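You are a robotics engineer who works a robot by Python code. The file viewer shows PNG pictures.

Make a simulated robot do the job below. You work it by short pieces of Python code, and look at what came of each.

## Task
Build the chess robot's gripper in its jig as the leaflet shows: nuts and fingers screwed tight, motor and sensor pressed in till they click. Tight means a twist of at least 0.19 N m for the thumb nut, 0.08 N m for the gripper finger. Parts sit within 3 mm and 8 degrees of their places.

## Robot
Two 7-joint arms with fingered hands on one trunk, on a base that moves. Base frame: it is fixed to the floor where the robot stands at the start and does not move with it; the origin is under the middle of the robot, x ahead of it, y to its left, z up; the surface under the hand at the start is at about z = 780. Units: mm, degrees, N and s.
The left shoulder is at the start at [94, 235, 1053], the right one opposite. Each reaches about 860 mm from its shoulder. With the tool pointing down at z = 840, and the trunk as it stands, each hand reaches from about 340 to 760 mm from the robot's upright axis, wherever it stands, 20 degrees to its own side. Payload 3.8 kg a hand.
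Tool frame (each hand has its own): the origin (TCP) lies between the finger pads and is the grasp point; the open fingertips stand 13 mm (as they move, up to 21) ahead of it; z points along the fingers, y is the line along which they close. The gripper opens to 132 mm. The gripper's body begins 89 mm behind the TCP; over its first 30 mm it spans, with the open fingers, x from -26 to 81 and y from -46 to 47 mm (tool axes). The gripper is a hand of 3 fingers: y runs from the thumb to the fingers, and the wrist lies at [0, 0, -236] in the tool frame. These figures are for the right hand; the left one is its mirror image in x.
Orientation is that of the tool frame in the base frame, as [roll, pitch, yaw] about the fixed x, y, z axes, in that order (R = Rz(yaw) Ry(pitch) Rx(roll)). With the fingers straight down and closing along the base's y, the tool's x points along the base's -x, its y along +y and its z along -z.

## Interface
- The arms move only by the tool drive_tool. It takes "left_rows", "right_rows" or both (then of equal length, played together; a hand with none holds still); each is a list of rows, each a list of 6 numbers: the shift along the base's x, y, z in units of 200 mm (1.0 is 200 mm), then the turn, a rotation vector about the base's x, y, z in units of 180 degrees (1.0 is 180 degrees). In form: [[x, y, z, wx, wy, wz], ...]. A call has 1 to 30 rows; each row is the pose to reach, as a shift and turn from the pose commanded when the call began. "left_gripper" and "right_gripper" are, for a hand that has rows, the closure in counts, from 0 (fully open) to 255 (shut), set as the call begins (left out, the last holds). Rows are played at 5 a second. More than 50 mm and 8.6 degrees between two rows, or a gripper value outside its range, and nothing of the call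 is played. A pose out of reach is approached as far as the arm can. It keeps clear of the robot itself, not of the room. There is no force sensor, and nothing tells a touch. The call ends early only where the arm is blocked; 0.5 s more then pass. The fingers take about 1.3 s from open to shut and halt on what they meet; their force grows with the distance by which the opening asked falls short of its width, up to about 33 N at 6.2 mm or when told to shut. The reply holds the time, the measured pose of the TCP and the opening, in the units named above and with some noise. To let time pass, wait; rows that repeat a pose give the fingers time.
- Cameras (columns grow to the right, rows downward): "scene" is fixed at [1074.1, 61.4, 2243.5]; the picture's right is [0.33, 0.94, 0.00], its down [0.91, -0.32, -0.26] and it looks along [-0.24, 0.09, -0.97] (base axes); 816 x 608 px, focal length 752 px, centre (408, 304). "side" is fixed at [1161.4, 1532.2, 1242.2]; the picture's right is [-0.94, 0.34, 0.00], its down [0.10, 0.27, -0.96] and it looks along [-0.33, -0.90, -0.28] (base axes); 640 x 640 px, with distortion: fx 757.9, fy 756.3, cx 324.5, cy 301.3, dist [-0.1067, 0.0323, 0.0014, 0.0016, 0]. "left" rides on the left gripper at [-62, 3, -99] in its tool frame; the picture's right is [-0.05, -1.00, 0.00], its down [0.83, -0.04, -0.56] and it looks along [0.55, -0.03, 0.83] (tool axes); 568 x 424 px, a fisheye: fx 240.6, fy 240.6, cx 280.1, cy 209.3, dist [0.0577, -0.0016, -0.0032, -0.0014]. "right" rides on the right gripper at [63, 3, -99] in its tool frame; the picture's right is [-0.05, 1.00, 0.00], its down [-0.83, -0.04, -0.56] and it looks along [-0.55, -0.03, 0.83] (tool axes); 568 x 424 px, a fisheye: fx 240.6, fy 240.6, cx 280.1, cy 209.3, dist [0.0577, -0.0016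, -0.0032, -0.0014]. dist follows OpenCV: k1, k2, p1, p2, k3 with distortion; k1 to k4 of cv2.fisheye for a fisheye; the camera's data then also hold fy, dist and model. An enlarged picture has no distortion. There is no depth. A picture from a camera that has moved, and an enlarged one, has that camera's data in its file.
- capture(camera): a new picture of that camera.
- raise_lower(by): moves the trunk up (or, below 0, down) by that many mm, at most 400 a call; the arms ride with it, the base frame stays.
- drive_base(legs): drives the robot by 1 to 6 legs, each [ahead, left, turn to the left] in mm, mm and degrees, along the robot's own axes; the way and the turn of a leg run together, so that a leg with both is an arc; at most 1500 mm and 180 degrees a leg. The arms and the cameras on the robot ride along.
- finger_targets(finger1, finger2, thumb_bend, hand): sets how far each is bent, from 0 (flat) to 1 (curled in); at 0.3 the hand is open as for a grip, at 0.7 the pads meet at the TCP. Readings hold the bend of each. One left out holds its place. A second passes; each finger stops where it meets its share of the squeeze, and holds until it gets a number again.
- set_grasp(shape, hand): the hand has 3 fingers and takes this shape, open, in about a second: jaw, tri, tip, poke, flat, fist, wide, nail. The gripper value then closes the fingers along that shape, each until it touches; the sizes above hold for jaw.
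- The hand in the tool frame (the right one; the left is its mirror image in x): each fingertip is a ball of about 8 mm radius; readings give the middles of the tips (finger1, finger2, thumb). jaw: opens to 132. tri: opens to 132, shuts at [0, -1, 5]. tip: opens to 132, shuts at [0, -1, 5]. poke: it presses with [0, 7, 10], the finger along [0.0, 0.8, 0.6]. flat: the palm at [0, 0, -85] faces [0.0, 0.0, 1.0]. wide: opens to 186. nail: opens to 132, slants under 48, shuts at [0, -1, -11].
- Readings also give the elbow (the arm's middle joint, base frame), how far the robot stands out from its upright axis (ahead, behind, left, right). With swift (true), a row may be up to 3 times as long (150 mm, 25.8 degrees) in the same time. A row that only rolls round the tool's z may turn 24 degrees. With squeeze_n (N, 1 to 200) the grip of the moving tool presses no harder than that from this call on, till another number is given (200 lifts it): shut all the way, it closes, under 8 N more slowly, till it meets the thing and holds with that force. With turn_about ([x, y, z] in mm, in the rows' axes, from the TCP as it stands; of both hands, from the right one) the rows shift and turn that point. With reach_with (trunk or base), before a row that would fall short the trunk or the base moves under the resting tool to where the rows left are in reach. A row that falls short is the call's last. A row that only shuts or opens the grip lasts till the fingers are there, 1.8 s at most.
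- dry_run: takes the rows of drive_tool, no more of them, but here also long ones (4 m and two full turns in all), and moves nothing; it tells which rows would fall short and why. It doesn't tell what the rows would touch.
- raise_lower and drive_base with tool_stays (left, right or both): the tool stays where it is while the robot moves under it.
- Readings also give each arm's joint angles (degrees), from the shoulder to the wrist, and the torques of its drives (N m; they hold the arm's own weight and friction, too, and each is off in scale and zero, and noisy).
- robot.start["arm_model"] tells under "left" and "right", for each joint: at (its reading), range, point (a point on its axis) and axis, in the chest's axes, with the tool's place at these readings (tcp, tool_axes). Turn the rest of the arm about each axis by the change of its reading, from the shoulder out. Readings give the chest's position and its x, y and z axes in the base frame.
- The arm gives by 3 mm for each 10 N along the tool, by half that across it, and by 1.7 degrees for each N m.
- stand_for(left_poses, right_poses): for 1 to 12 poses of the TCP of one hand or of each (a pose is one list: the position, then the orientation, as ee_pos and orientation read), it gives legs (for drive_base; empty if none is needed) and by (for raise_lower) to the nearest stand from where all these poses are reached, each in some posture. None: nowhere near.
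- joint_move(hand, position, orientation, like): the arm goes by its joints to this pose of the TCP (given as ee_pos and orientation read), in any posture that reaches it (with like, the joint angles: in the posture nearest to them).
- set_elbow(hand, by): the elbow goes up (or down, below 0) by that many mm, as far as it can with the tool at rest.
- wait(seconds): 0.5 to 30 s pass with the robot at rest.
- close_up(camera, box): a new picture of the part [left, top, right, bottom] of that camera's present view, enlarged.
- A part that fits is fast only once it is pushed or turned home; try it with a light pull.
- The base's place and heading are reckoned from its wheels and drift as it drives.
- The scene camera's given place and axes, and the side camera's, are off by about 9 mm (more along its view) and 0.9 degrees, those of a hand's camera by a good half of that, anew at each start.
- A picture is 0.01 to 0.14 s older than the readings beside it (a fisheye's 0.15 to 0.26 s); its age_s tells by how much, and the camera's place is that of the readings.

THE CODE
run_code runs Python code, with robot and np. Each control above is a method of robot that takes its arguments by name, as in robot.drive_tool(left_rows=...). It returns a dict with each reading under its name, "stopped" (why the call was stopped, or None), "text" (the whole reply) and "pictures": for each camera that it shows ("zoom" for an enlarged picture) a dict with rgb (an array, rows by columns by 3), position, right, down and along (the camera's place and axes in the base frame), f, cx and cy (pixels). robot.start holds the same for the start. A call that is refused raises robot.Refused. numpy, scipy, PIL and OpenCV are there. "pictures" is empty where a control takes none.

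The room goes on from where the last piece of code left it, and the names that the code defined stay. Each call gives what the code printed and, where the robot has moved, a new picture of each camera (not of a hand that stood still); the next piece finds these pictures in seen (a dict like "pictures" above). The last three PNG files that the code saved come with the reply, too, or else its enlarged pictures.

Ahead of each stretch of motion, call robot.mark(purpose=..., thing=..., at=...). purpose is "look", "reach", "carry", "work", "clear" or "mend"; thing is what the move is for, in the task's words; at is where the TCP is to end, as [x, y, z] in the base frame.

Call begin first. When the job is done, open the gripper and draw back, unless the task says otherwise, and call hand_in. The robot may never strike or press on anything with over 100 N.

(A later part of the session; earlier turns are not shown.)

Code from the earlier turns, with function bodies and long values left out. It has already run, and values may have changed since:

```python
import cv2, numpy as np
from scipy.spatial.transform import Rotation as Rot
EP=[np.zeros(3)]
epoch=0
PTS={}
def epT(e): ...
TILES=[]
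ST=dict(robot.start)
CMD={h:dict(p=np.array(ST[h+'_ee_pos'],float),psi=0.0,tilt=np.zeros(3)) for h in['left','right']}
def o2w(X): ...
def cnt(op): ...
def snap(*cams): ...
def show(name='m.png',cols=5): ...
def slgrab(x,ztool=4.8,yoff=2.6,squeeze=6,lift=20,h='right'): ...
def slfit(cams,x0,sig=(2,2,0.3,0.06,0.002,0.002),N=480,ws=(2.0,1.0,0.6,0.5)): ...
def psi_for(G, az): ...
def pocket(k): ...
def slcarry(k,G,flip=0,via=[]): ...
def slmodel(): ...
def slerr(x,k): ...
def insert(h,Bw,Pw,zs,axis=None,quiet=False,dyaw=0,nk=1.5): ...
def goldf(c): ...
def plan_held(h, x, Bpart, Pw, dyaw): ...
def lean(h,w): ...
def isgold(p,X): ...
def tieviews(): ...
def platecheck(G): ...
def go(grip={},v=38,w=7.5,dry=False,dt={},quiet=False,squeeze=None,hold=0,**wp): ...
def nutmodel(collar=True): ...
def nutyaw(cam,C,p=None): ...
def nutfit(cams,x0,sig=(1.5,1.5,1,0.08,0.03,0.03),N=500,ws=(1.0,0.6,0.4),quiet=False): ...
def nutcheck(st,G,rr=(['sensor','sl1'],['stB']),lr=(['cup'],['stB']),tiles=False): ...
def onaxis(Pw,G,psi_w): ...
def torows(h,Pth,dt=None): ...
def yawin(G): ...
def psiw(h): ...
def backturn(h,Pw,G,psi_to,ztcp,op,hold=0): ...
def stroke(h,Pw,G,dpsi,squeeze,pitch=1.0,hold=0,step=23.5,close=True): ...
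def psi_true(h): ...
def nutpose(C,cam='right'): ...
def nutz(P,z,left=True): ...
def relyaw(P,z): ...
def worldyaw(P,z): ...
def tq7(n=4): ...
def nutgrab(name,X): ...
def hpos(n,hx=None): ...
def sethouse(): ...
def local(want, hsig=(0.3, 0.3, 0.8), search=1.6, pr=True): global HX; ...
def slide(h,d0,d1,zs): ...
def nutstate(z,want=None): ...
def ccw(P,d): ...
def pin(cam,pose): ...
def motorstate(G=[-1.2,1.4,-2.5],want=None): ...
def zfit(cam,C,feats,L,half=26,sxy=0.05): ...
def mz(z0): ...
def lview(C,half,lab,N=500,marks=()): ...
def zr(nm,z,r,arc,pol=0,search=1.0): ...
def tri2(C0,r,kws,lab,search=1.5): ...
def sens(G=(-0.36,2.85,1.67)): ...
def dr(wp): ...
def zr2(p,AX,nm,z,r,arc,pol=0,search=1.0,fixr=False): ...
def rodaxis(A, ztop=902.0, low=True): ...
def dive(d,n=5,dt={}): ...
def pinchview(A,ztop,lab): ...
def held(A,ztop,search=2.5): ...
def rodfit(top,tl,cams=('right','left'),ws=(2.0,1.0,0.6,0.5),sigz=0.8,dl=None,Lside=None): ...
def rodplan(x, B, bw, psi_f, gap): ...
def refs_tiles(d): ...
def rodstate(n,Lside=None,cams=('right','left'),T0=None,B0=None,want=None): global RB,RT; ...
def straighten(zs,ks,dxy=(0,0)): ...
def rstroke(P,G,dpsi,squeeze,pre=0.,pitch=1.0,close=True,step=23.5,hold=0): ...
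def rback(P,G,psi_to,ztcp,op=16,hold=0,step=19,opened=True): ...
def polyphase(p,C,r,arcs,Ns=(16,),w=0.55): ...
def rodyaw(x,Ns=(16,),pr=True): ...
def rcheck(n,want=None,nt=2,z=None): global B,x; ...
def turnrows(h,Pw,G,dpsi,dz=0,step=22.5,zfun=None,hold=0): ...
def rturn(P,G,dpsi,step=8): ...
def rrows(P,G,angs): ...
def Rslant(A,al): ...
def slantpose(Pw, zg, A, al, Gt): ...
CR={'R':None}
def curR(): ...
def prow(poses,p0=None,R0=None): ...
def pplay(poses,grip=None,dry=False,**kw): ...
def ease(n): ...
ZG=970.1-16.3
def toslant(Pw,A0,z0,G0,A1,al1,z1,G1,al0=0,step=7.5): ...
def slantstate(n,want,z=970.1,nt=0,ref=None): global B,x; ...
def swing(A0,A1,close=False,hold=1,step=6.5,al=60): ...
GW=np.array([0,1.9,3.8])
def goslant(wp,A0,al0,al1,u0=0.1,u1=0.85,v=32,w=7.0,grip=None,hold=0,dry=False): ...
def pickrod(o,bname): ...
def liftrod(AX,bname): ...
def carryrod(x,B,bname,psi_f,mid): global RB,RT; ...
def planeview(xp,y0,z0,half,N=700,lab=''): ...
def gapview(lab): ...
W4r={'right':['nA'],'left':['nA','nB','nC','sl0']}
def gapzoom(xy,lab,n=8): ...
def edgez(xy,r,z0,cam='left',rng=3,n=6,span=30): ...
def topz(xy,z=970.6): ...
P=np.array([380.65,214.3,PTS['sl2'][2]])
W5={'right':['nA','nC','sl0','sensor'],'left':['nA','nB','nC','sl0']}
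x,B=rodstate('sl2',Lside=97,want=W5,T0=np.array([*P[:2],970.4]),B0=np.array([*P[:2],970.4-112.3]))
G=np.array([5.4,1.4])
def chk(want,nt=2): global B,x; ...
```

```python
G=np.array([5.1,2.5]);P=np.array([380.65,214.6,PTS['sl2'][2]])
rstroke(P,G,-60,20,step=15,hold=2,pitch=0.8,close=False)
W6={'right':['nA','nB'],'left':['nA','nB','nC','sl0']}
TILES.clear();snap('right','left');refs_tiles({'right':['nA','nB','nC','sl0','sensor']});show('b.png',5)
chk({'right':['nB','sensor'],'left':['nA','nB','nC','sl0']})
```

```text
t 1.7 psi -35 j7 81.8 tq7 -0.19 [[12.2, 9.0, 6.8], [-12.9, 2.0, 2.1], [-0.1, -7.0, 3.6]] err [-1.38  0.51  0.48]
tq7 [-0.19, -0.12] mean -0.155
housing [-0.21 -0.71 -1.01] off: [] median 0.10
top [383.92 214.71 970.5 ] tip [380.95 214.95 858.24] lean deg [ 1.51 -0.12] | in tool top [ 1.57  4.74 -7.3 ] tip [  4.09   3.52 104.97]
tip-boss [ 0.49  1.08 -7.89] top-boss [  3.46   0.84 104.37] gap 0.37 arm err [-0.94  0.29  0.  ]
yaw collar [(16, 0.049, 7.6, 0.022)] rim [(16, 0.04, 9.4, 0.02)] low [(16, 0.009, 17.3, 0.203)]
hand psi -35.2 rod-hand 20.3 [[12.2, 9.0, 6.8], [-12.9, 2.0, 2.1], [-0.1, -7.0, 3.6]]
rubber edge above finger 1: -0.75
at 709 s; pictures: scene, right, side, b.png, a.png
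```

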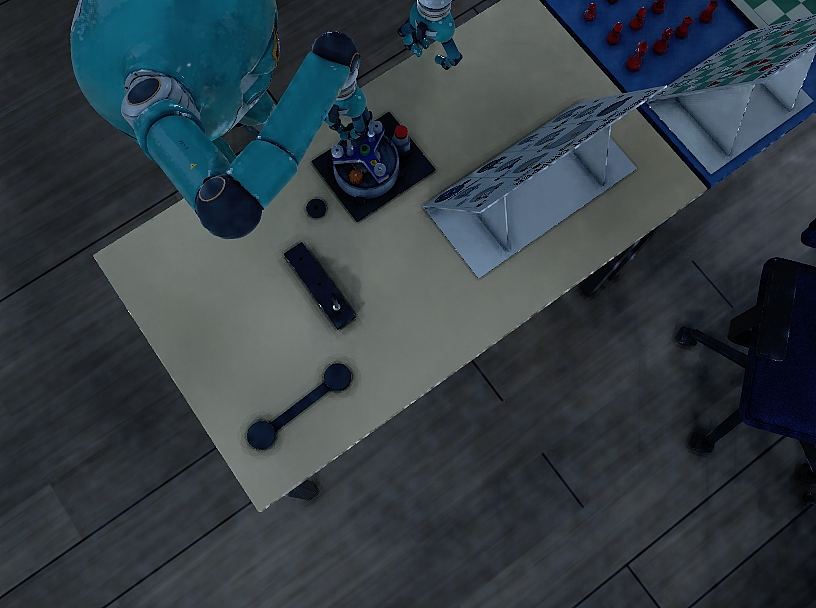

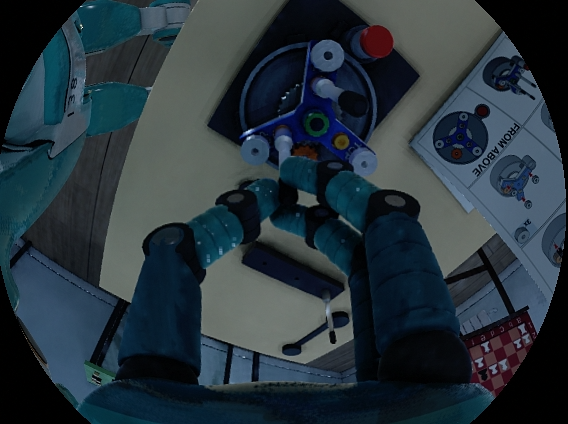

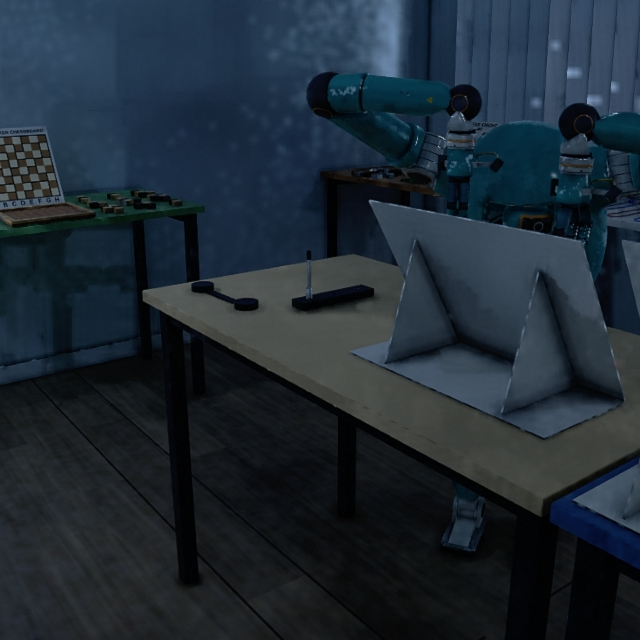

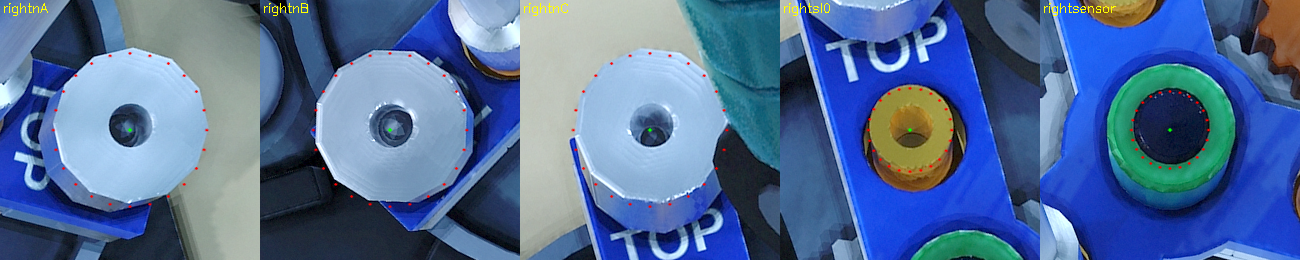

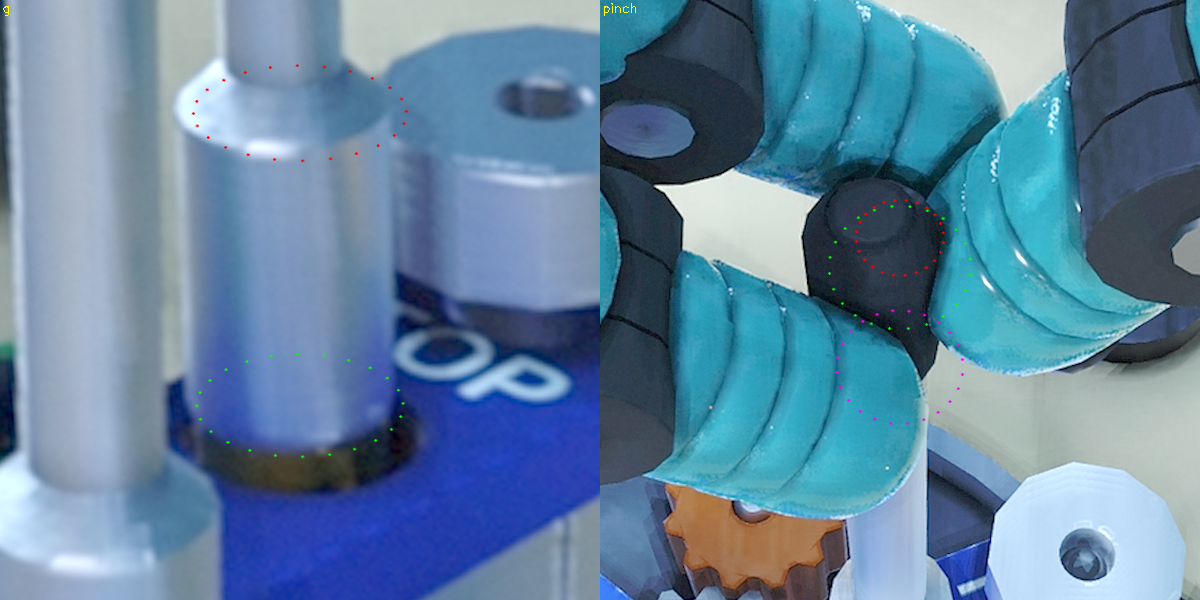

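```python
P=np.array([380.7,214.5,PTS['sl2'][2]]);A=10
Re=Rot.from_matrix(epT(EP[epoch])[0]);here=(o2w(CMD['right']['p']),Re*curR())
G0=here[1].inv().apply(np.array([*P[:2],here[0][2]])-here[0]);print(G0,psiw('right'),ZG,GW,CR)
a=toslant(P,psiw('right'),here[0][2],G0,A,60,ZG,GW)
print(len(a),pplay([here]+a,dry=True)[:300])
sw=toslant(P,A,ZG,GW,-42,60,ZG,GW,al0=60,step=6.5);print(pplay(a+sw,dry=True)[:300])
```

```text
[5.   2.45 0.  ] -34.99999999999998 953.8000000000001 [0.  1.9 3.8] {'R': None}
11 every row is in reach
right fingertips at the last pose, as now bent (base frame): [[355.0, 214.0, 963.0], [371.0, 210.0, 944.0], [366.0, 199.0, 954.0]]
every row is in reach
right fingertips at the last pose, as now bent (base frame): [[363.0, 219.0, 963.0], [370.0, 203.0, 944.0], [358.0, 202.0, 954.0]]
at 709 s; pictures: scene, side
```

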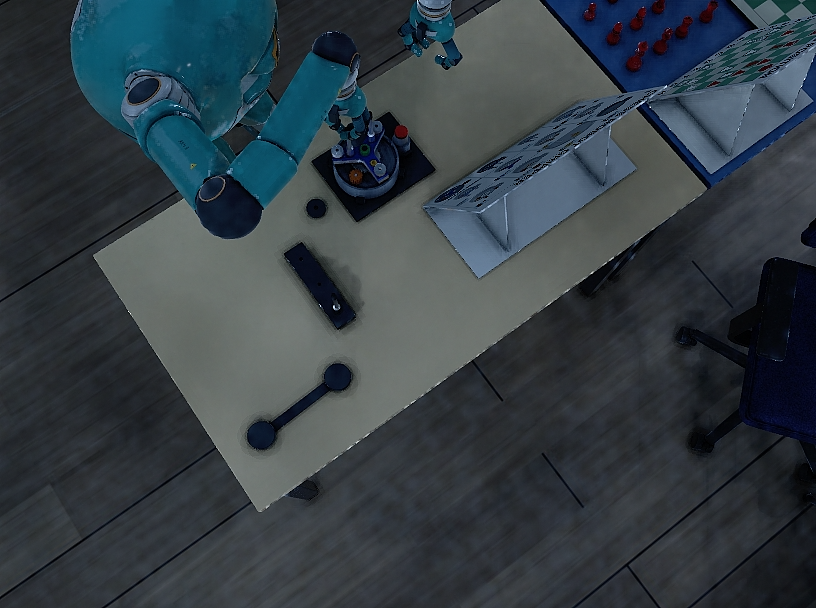

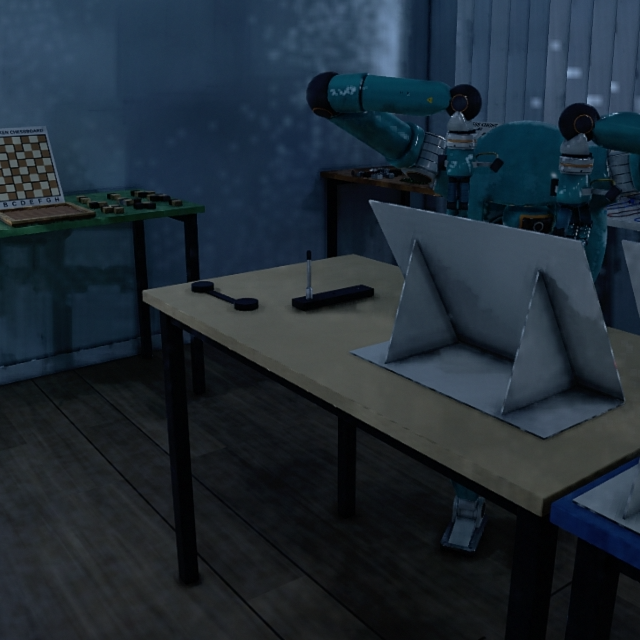

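```python
robot.mark(purpose='reach',thing='gripper finger',at=[float(P[0]+3),float(P[1]),956.])
pplay([here]+a+a[-1:]*3,grip=cnt(23))
TILES.clear();snap('right','left');refs_tiles({'right':['nA','nB','nC','sl0','sensor'],'left':['nA','nB','nC','sl0','sensor']});show('b.png',5)
```

```text
q [109.2, 73.0, -73.7, 101.4, 156.1, -85.8, -0.5] tq [13.94, 5.81, 5.77, -0.31, 0.75, -0.09, -0.09] tips [[12.1, 19.7, 4.7], [-12.0, 18.9, 5.0], [-0.4, -20.3, 4.4]] elbow [ 628.58  -43.83 1079.4 ] err [-0.93 -0.19  0.4 ]
at 713 s; pictures: scene, right, side, b.png
```

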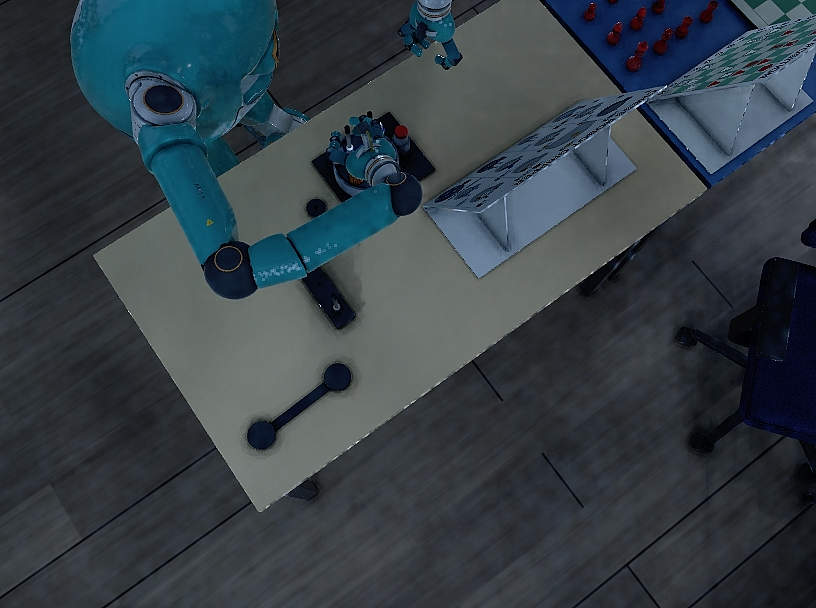

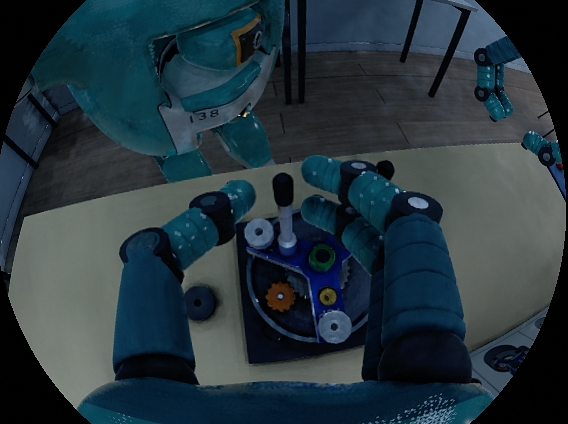

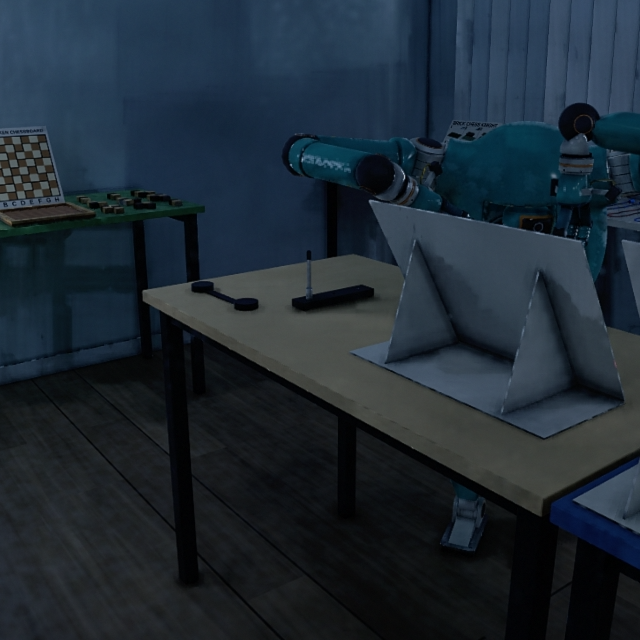

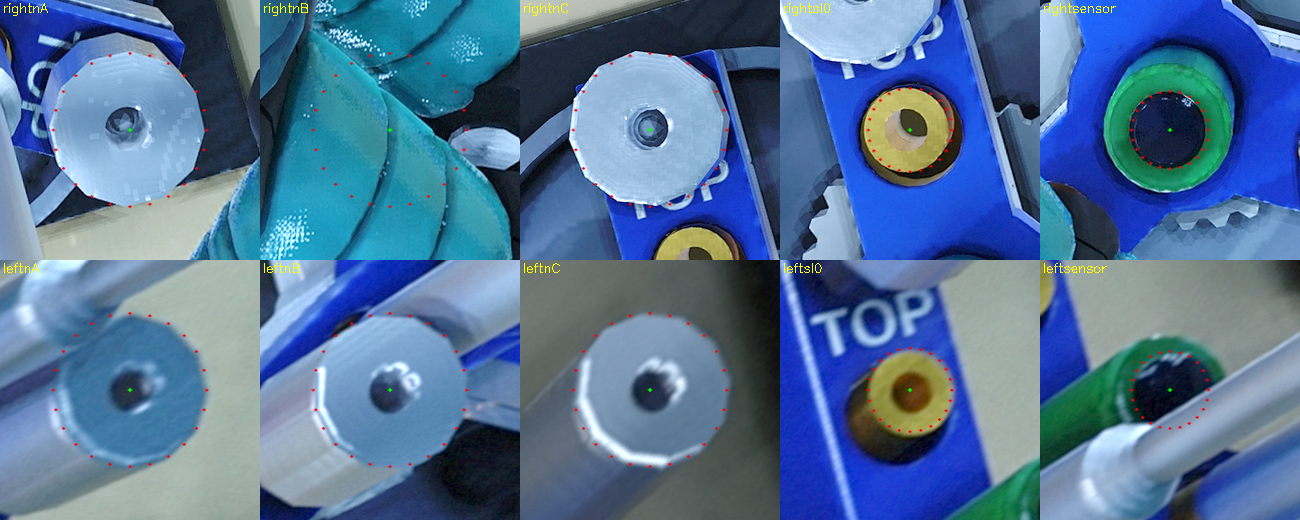

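```python
y0=slantstate('sl2',W5,nt=4)
print('rubber edge above finger 1: %.2f'%(topz(x[:2],x[2])[0]-topz([366.85,264.35],970.1)[0]));show('a.png',4)
```

```text
tq7 [-0.09, -0.13, -0.1, -0.13] mean -0.113
housing [-0.07 -0.62 -0.89] off: [] median 0.12
top [380.65 214.92 970.39] tip [380.94 215.06 858.09] lean deg [-0.15 -0.07] | in tool top [13.49  2.55 -4.39] tip [-84.07   2.68  51.21]
grip point in tool [-0.67  2.57  3.68] axis in tool [ 0.87 -0.   -0.5 ] top off [-0.05  0.42] gap 0.26 arm err [-0.32 -0.28  0.81]
yaw collar [(16, 0.053, 8.8, 0.015)] rim [(16, 0.03, 8.7, 0.03)] low [(16, 0.038, 8.5, 0.009)]
rubber edge above finger 1: -0.06
at 714 s; pictures: scene, side, a.png
```

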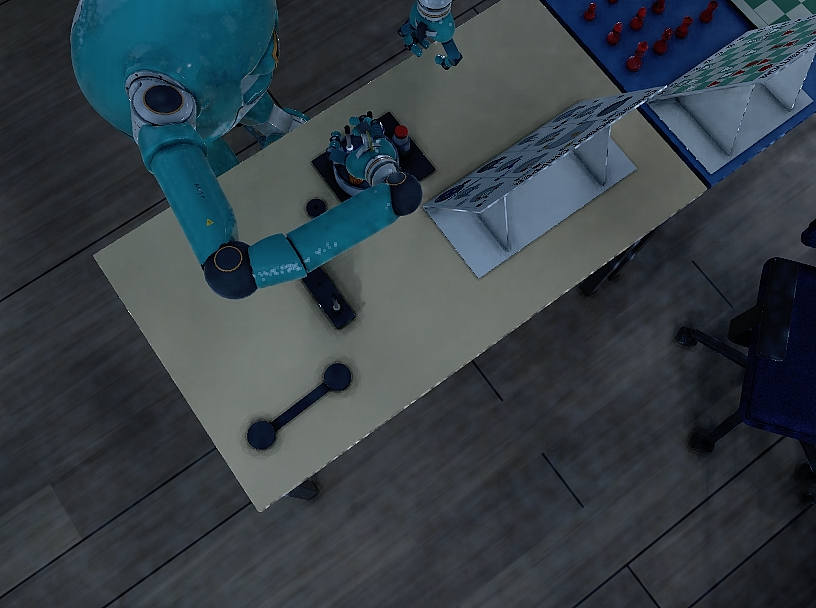

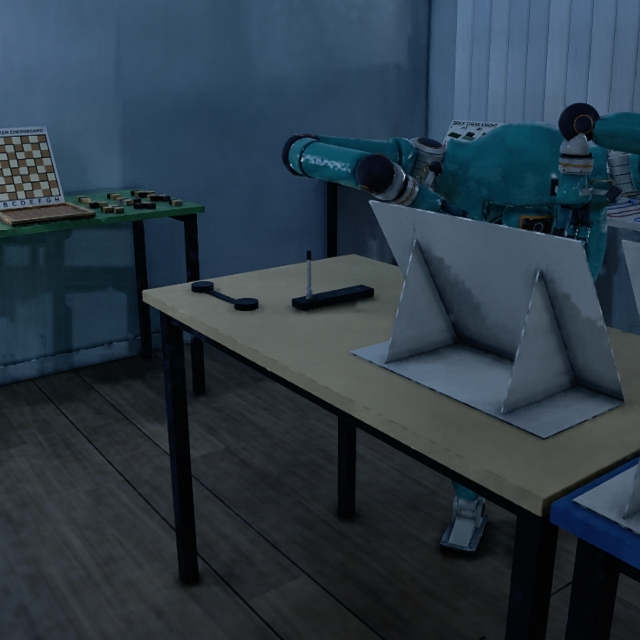

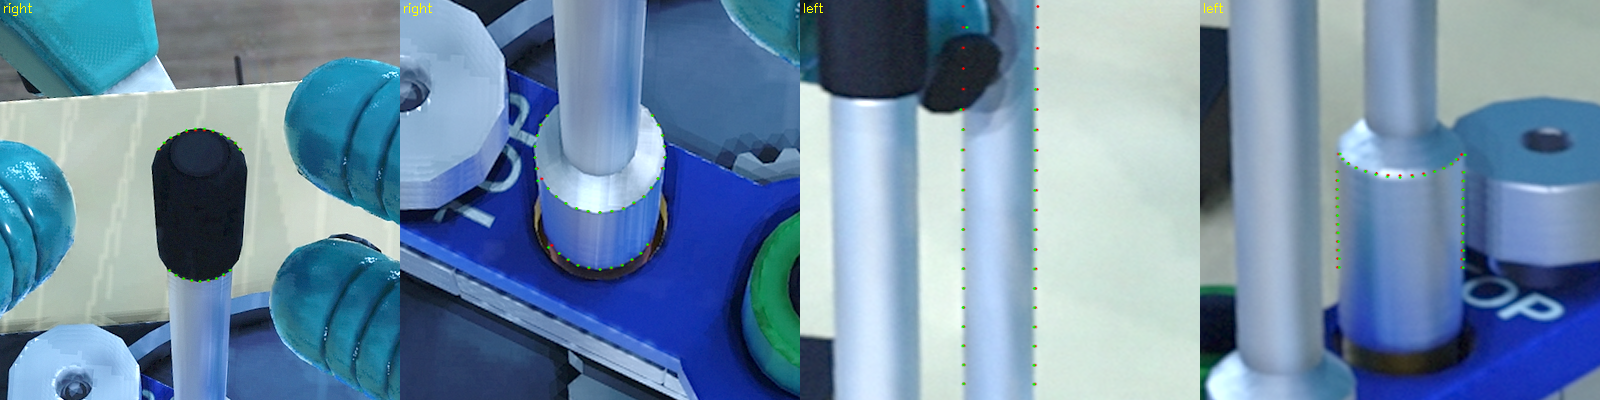

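```python
P=np.array([380.75,214.9,PTS['sl2'][2]])
robot.mark(purpose='work',thing='gripper finger',at=[float(P[0]+3),float(P[1]-3),956.])
A=swing(10,-8,close=True,hold=3)
y1=slantstate('sl2',W5,nt=4);print('rod turned',(y1-y0)%22.5-22.5,'hand -18');show('a.png',4)
```

```text
q [105.8, 84.3, -73.3, 113.1, 156.4, -68.8, 6.3] tq [10.97, 4.23, 5.49, -0.02, 1.09, -0.31, 0.05] tips [[12.8, 8.8, 5.2], [-11.2, 10.7, 4.9], [-0.3, -7.9, 1.4]] elbow [ 626.26 -112.49 1098.1 ] err [-0.62 -1.04 -0.8 ]
tq7 [0.05, 0.03, 0.01, 0.04] mean 0.033
housing [-0.04 -0.73 -1.11] off: [('ri', 'nC', 1.2), ('ri', 'sl0', 0.37)] median 0.15
top [382.54 214.46 970.41] tip [380.63 214.2  858.13] lean deg [0.98 0.13] | in tool top [12.9   2.59 -6.16] tip [-83.17   1.98  51.99]
grip point in tool [-1.04  2.5   2.28] axis in tool [ 0.86  0.01 -0.52] top off [ 1.79 -0.44] gap 0.28 arm err [-0.39 -0.81  0.46]
yaw collar [(16, 0.053, 8.6, 0.012)] rim [(16, 0.039, 9.8, 0.055)] low [(16, 0.035, 8.0, 0.006)]
rod turned -0.20000000000000284 hand -18
at 719 s; pictures: scene, right, side, a.png
```

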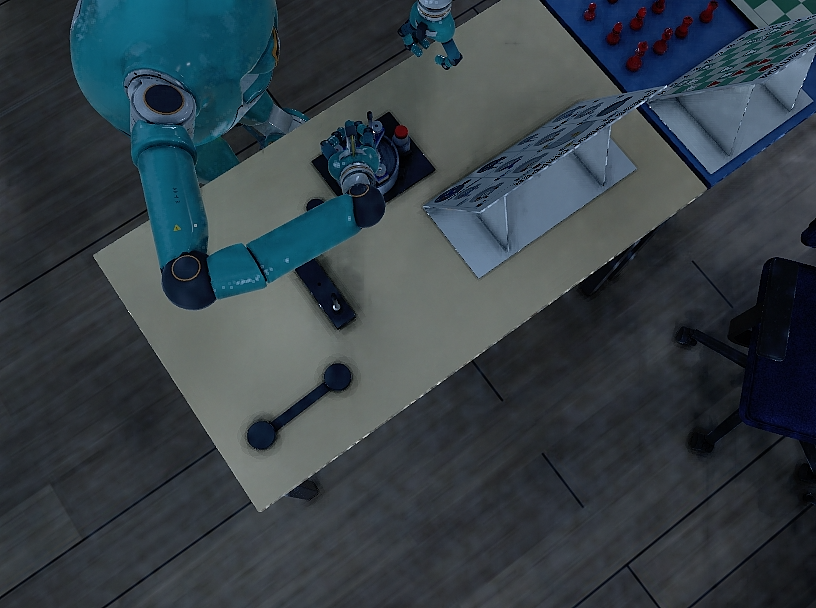

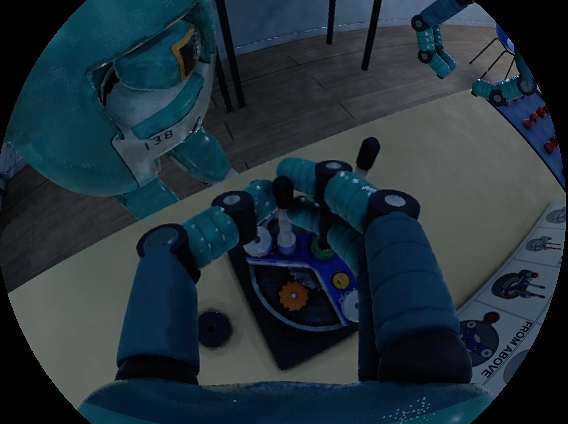

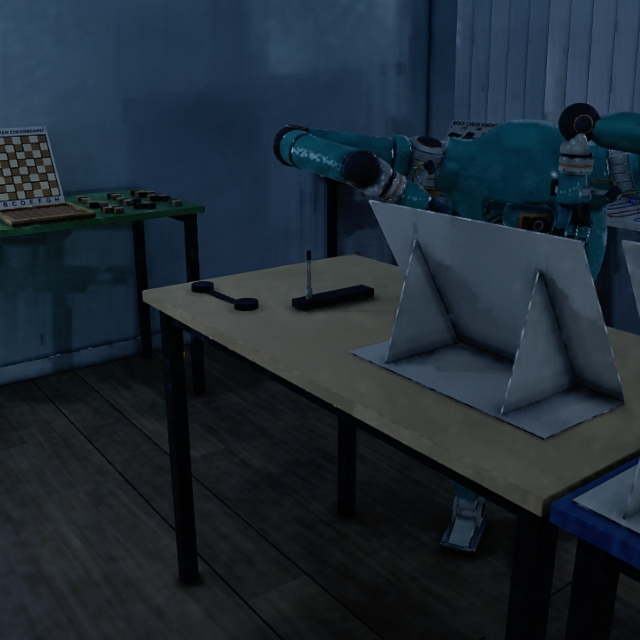

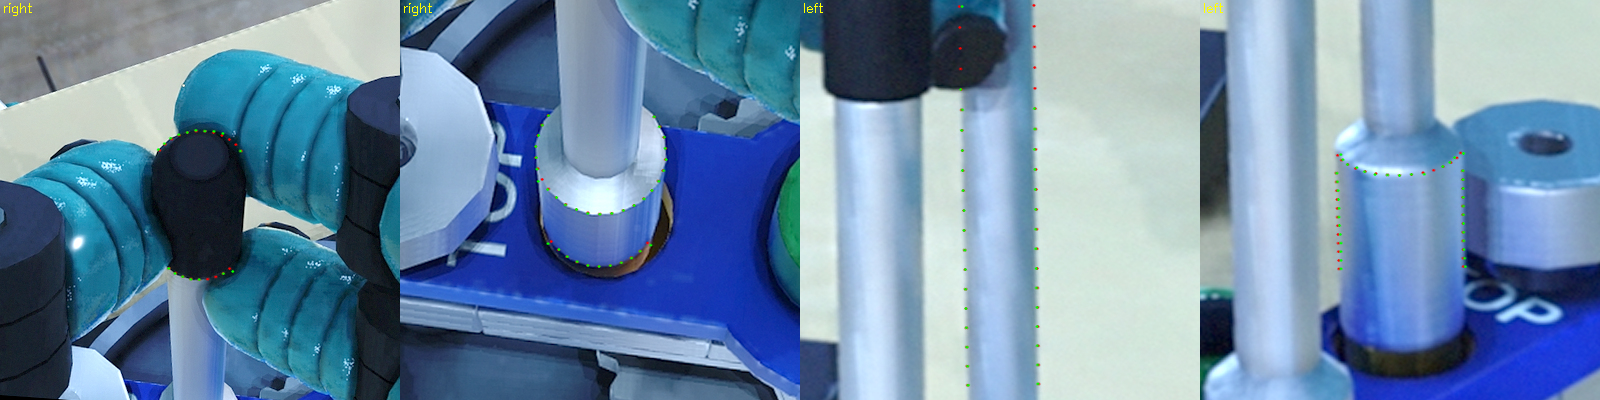

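```python
A=swing(-8,-22,hold=3)
W7={'right':['nA','sl0'],'left':['nA','nB','nC','sl0']}
TILES.clear();snap('right');refs_tiles({'right':['nA','nB','nC','sl0','sensor']});show('b.png',5)
y2=slantstate('sl2',{'right':['nA'],'left':['nA','nB','nC','sl0']},nt=4);print('rod turned',(y2-y1+5)%22.5-5,'hand -14');show('a.png',4)
```

```text
q [103.7, 92.9, -72.7, 122.8, 155.8, -54.9, 13.0] tq [9.56, 4.45, 5.67, -0.38, 0.91, 0.14, 0.02] tips [[12.3, 8.0, 3.3], [-11.2, 10.7, 4.9], [-0.3, -7.9, 1.4]] elbow [ 621.06 -158.03 1110.3 ] err [-0.19 -0.56 -0.8 ]
tq7 [0.02, 0.06, 0.01, 0.05] mean 0.035
housing [-0.04 -0.72 -0.99] off: [] median 0.13
top [383.39 214.89 970.52] tip [380.54 214.12 858.26] lean deg [1.46 0.39] | in tool top [13.42  3.54 -7.03] tip [-82.35   1.78  51.59]
grip point in tool [-0.48  3.29  1.48] axis in tool [ 0.85  0.02 -0.52] top off [ 2.64 -0.01] gap 0.39 arm err [-0.38 -0.56 -0.31]
yaw collar [(16, 0.046, 21.8, 0.018)] rim [(16, 0.055, 21.9, 0.061)] low [(16, 0.075, 14.6, 0.032)]
rod turned 13.200000000000003 hand -14
at 722 s; pictures: scene, right, side, b.png, a.png
```

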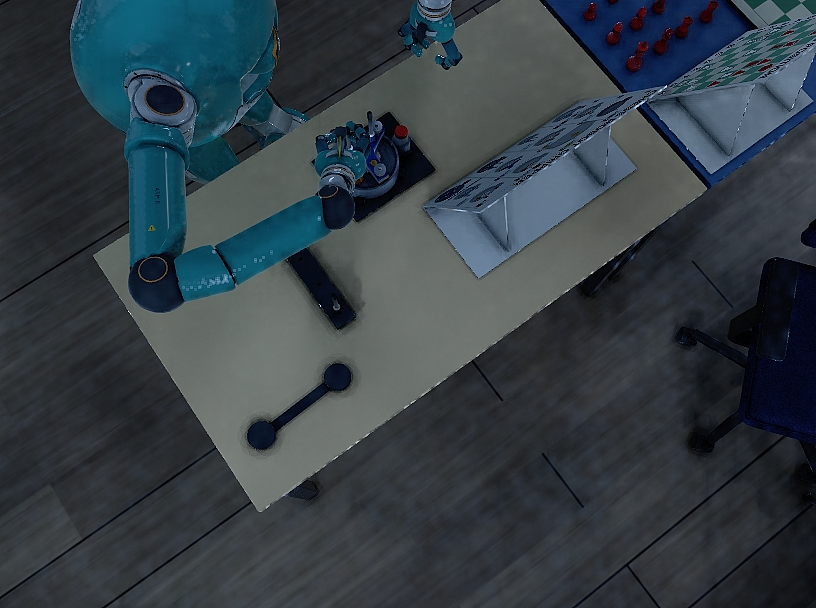

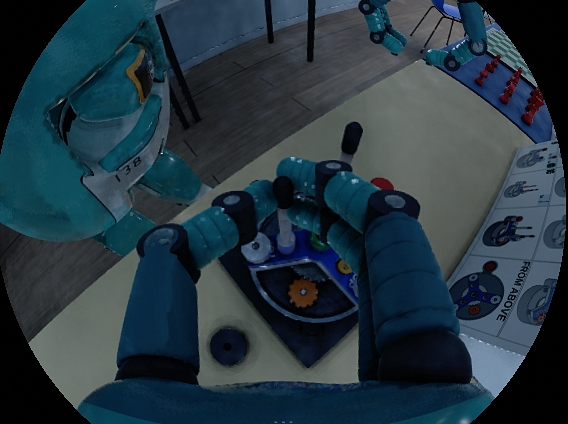

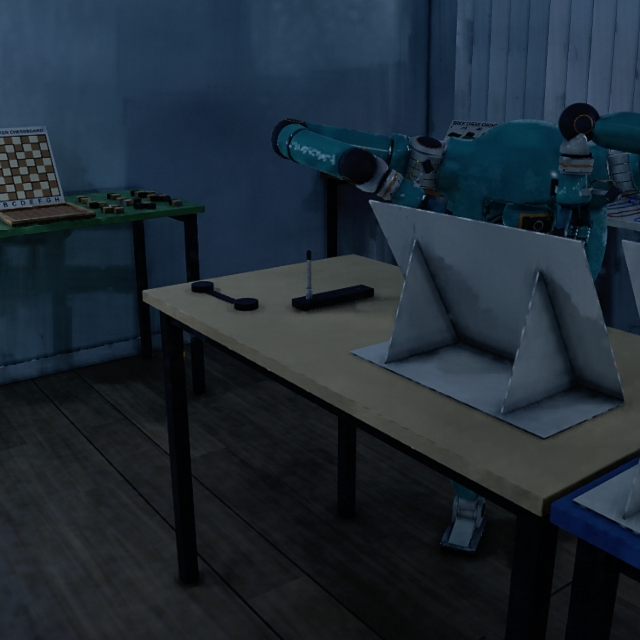

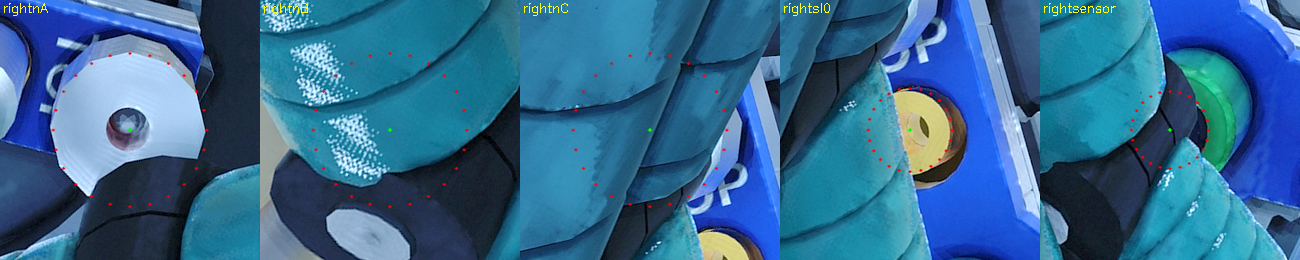

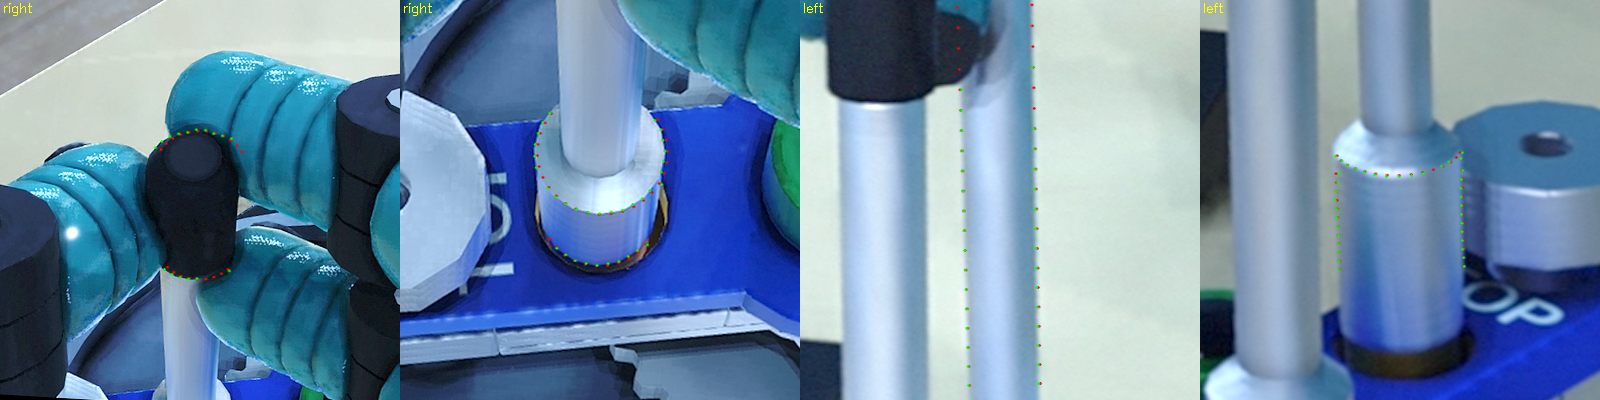

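```python
GW0=GW.copy();GW1=np.array([-1.0,2.6,2.1])
po=toslant(P,-22,ZG,GW,-34,60,ZG,GW1,al0=60,step=6.5);print(pplay(po,dry=True)[:40]);pplay(po+po[-1:]*3);GW=GW1;A=-34
WL={'left':['nA','nB','nC','sl0']}
TILES.clear();snap('right');refs_tiles({'right':['nA','nB','nC','sl0','sensor']});show('b.png',5)
y3=slantstate('sl2',WL,nt=4);print('rod turned',(y3-y2+17)%22.5-17,'hand -12');show('a.png',4)
```

```text
every row is in reach
right fingertips a
q [102.6, 99.5, -72.8, 131.7, 153.5, -41.9, 20.2] tq [8.06, 4.08, 4.91, -0.12, 0.78, -0.05, 0.05] tips [[12.0, 5.5, 3.8], [-10.7, 10.3, 4.7], [-0.1, -8.4, 3.3]] elbow [ 608.41 -193.61 1122.5 ] err [-0.79  0.43  0.98]
tq7 [0.05, 0.03, -0.06, 0.0] mean 0.005
housing [-0.05 -0.74 -1.02] off: [] median 0.15
top [382.51 212.4  970.15] tip [380.58 213.65 857.87] lean deg [ 0.99 -0.64] | in tool top [11.64  1.47 -9.06] tip [-84.4    1.    49.14]
grip point in tool [-2.3   1.4  -0.61] axis in tool [ 0.86  0.   -0.52] top off [ 1.76 -2.5 ] gap 0.01 arm err [-0.34  0.33 -0.19]
yaw collar [(16, 0.054, 21.5, 0.016)] rim [(16, 0.048, 21.2, 0.089)] low [(16, 0.046, 17.4, 0.006)]
rod turned -0.3000000000000007 hand -12
at 725 s; pictures: scene, right, side, b.png, a.png
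```

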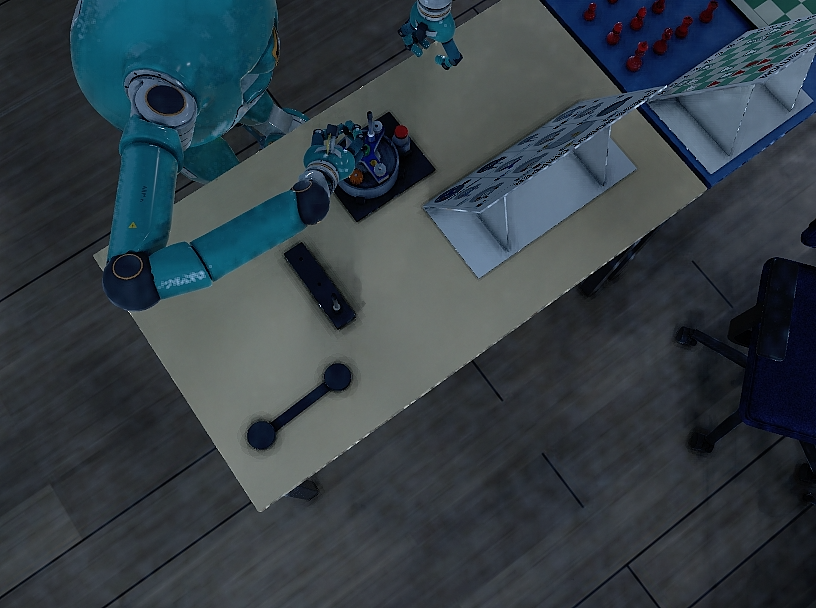

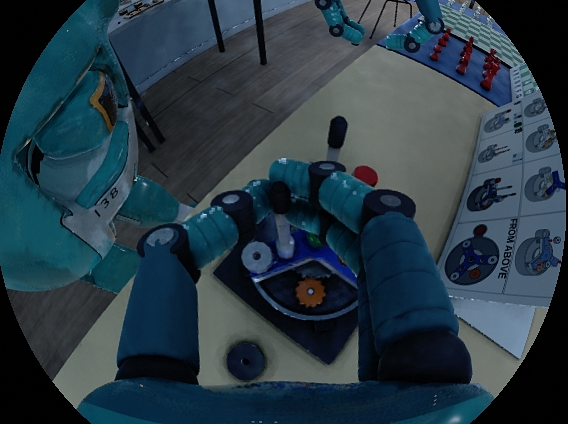

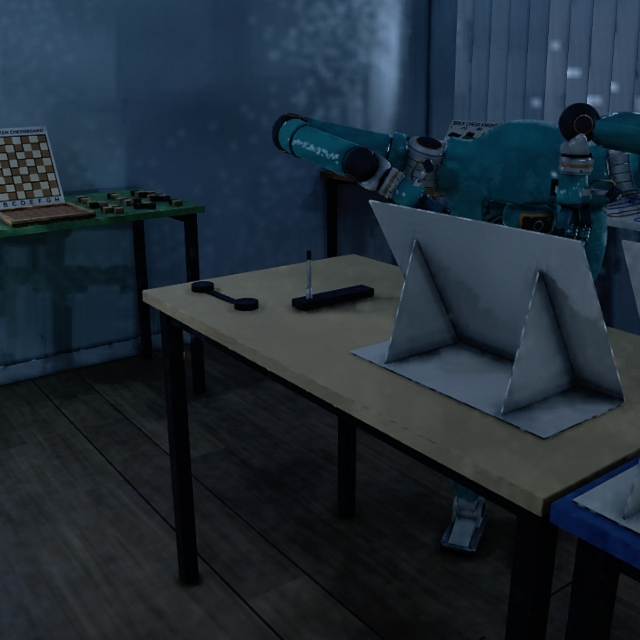

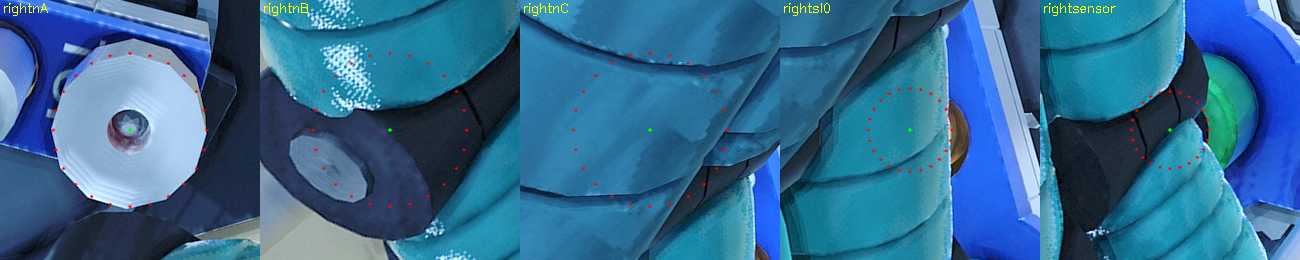

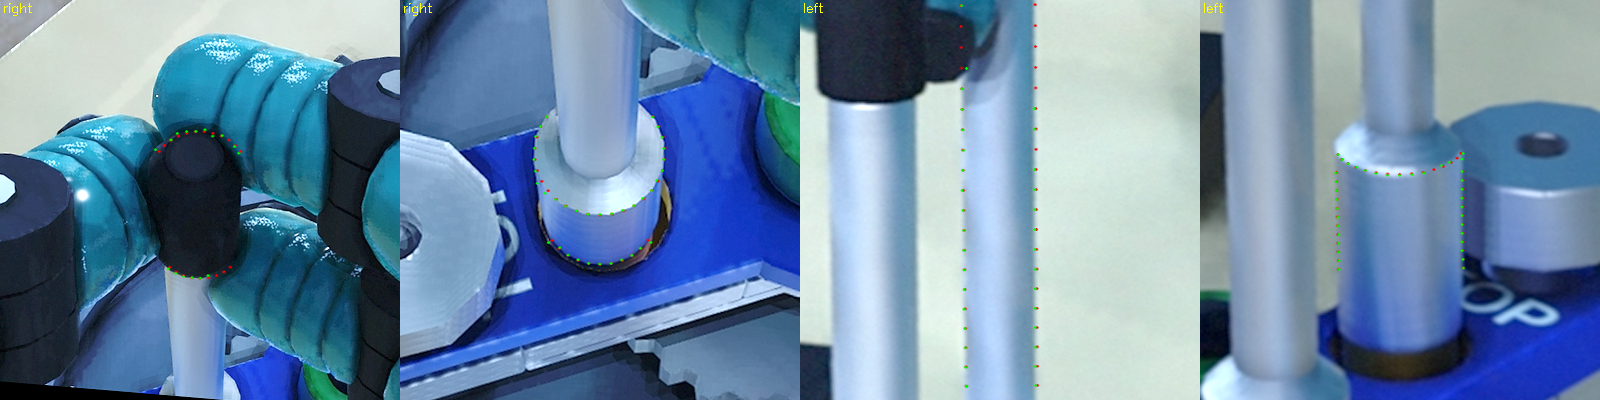

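```python
Re=Rot.from_matrix(epT(EP[epoch])[0]);here=(o2w(CMD['right']['p']),Re*curR())
P=np.array([380.7,214.5,PTS['sl2'][2]]);GW2=np.array([0.3,1.9,4.6])
po=toslant(P,-34,ZG,GW,10,60,ZG,GW2,al0=60,step=7.0);print(len(po),pplay([here]+po,dry=True)[:40]);pplay([here]+po+po[-1:]*3,grip=cnt(22));GW=GW2;A=10
y4=slantstate('sl2',W5,nt=5);print('rod turned',(y4-y3+11)%22.5-11);show('a.png',4)
```

```text
8 every row is in reach
right fingertips a
q [108.5, 72.7, -74.0, 101.0, 155.7, -85.9, -1.0] tq [13.93, 5.88, 5.87, -0.04, 0.9, -0.05, -0.03] tips [[11.8, 18.7, 4.9], [-12.0, 19.3, 4.5], [-0.4, -19.7, 3.7]] elbow [ 627.17  -46.88 1086.6 ] err [-0.45  0.03  0.76]
tq7 [-0.03, -0.09, -0.12, -0.15, -0.13] mean -0.104
housing [ 0.01 -0.64 -0.92] off: [] median 0.14
top [380.49 214.23 970.49] tip [380.7  214.28 858.19] lean deg [-0.11 -0.03] | in tool top [14.29  1.98 -2.94] tip [-83.14   2.12  52.91]
grip point in tool [0.14 2.   5.17] axis in tool [ 0.87 -0.   -0.5 ] top off [-0.21 -0.27] gap 0.36 arm err [ 0.24 -0.28  0.81]
yaw collar [(16, 0.055, 22.2, 0.014)] rim [(16, 0.033, 0.3, 0.02)] low [(16, 0.038, 21.6, 0.008)]
rod turned 0.6999999999999993
at 730 s; pictures: scene, right, side, a.png
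```

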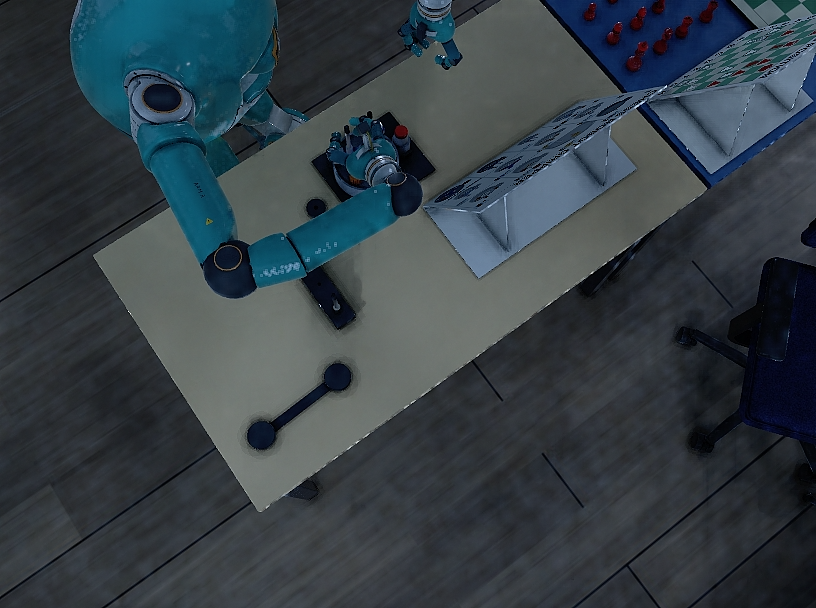

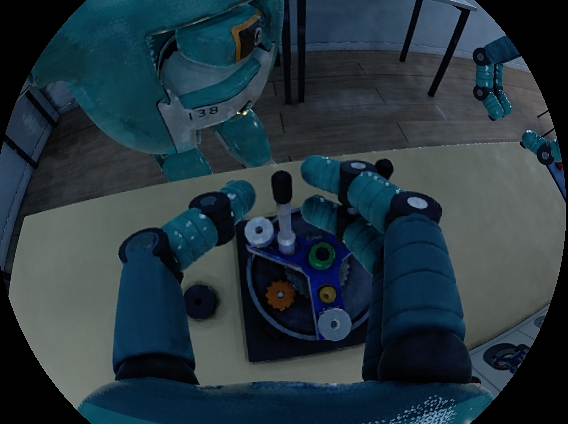

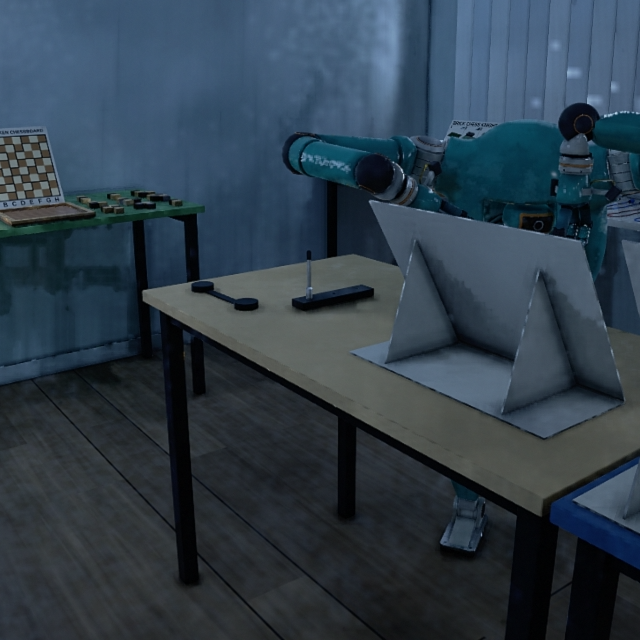

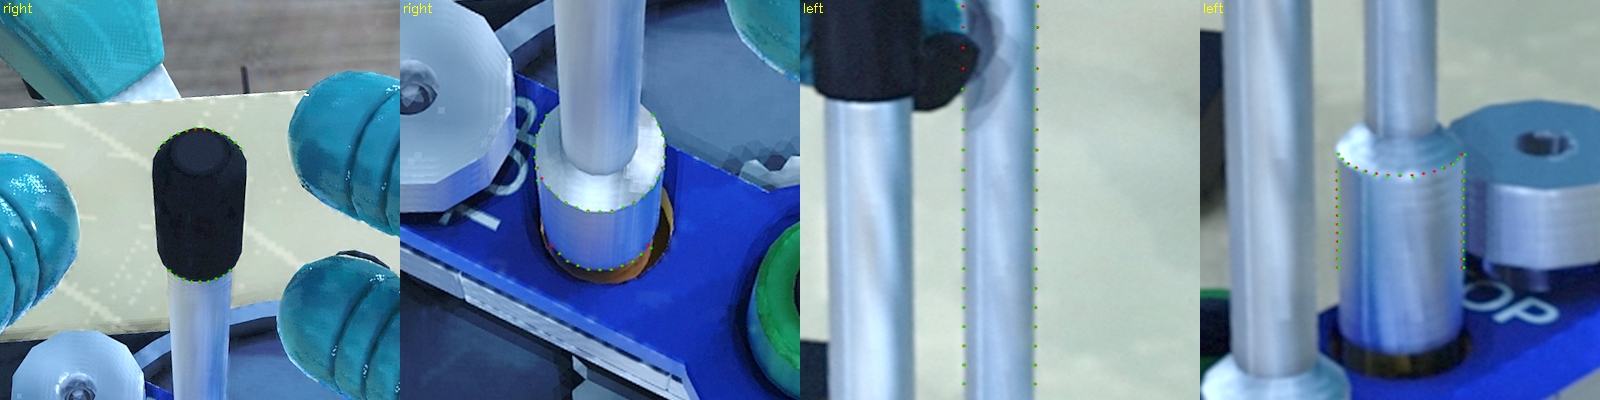

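```python
A=swing(10,-4,close=True,hold=3)
y5=slantstate('sl2',{'right':['nA'],'left':['nA','nB','nC','sl0']},nt=4);print('rod turned',(y5-y4+17)%22.5-17,'hand -14');show('a.png',4)
```

```text
q [105.8, 81.5, -72.8, 110.1, 156.1, -73.0, 4.8] tq [12.05, 4.58, 5.88, 0.21, 1.08, -0.21, -0.07] tips [[12.8, 9.3, 5.8], [-12.2, 7.4, 3.4], [-0.7, -8.1, 1.5]] elbow [ 629.46  -92.79 1093.  ] err [ 0.42  0.57 -0.44]
tq7 [-0.07, -0.06, -0.06, -0.08] mean -0.068
housing [ 0.02 -0.62 -1.  ] off: [] median 0.13
top [380.8  214.07 969.9 ] tip [380.95 213.76 857.6 ] lean deg [-0.08  0.15] | in tool top [13.51  1.98 -4.2 ] tip [-83.67   1.47  52.07]
grip point in tool [-0.59  1.91  3.97] axis in tool [ 0.87  0.   -0.5 ] top off [ 0.1  -0.43] gap -0.23 arm err [-0.87 -0.41  0.26]
yaw collar [(16, 0.123, 22.0, 0.128)] rim [(16, 0.109, 17.7, 0.096)] low [(16, 0.104, 11.8, 0.08)]
rod turned -0.1999999999999993 hand -14
at 734 s; pictures: scene, right, side, a.png
```

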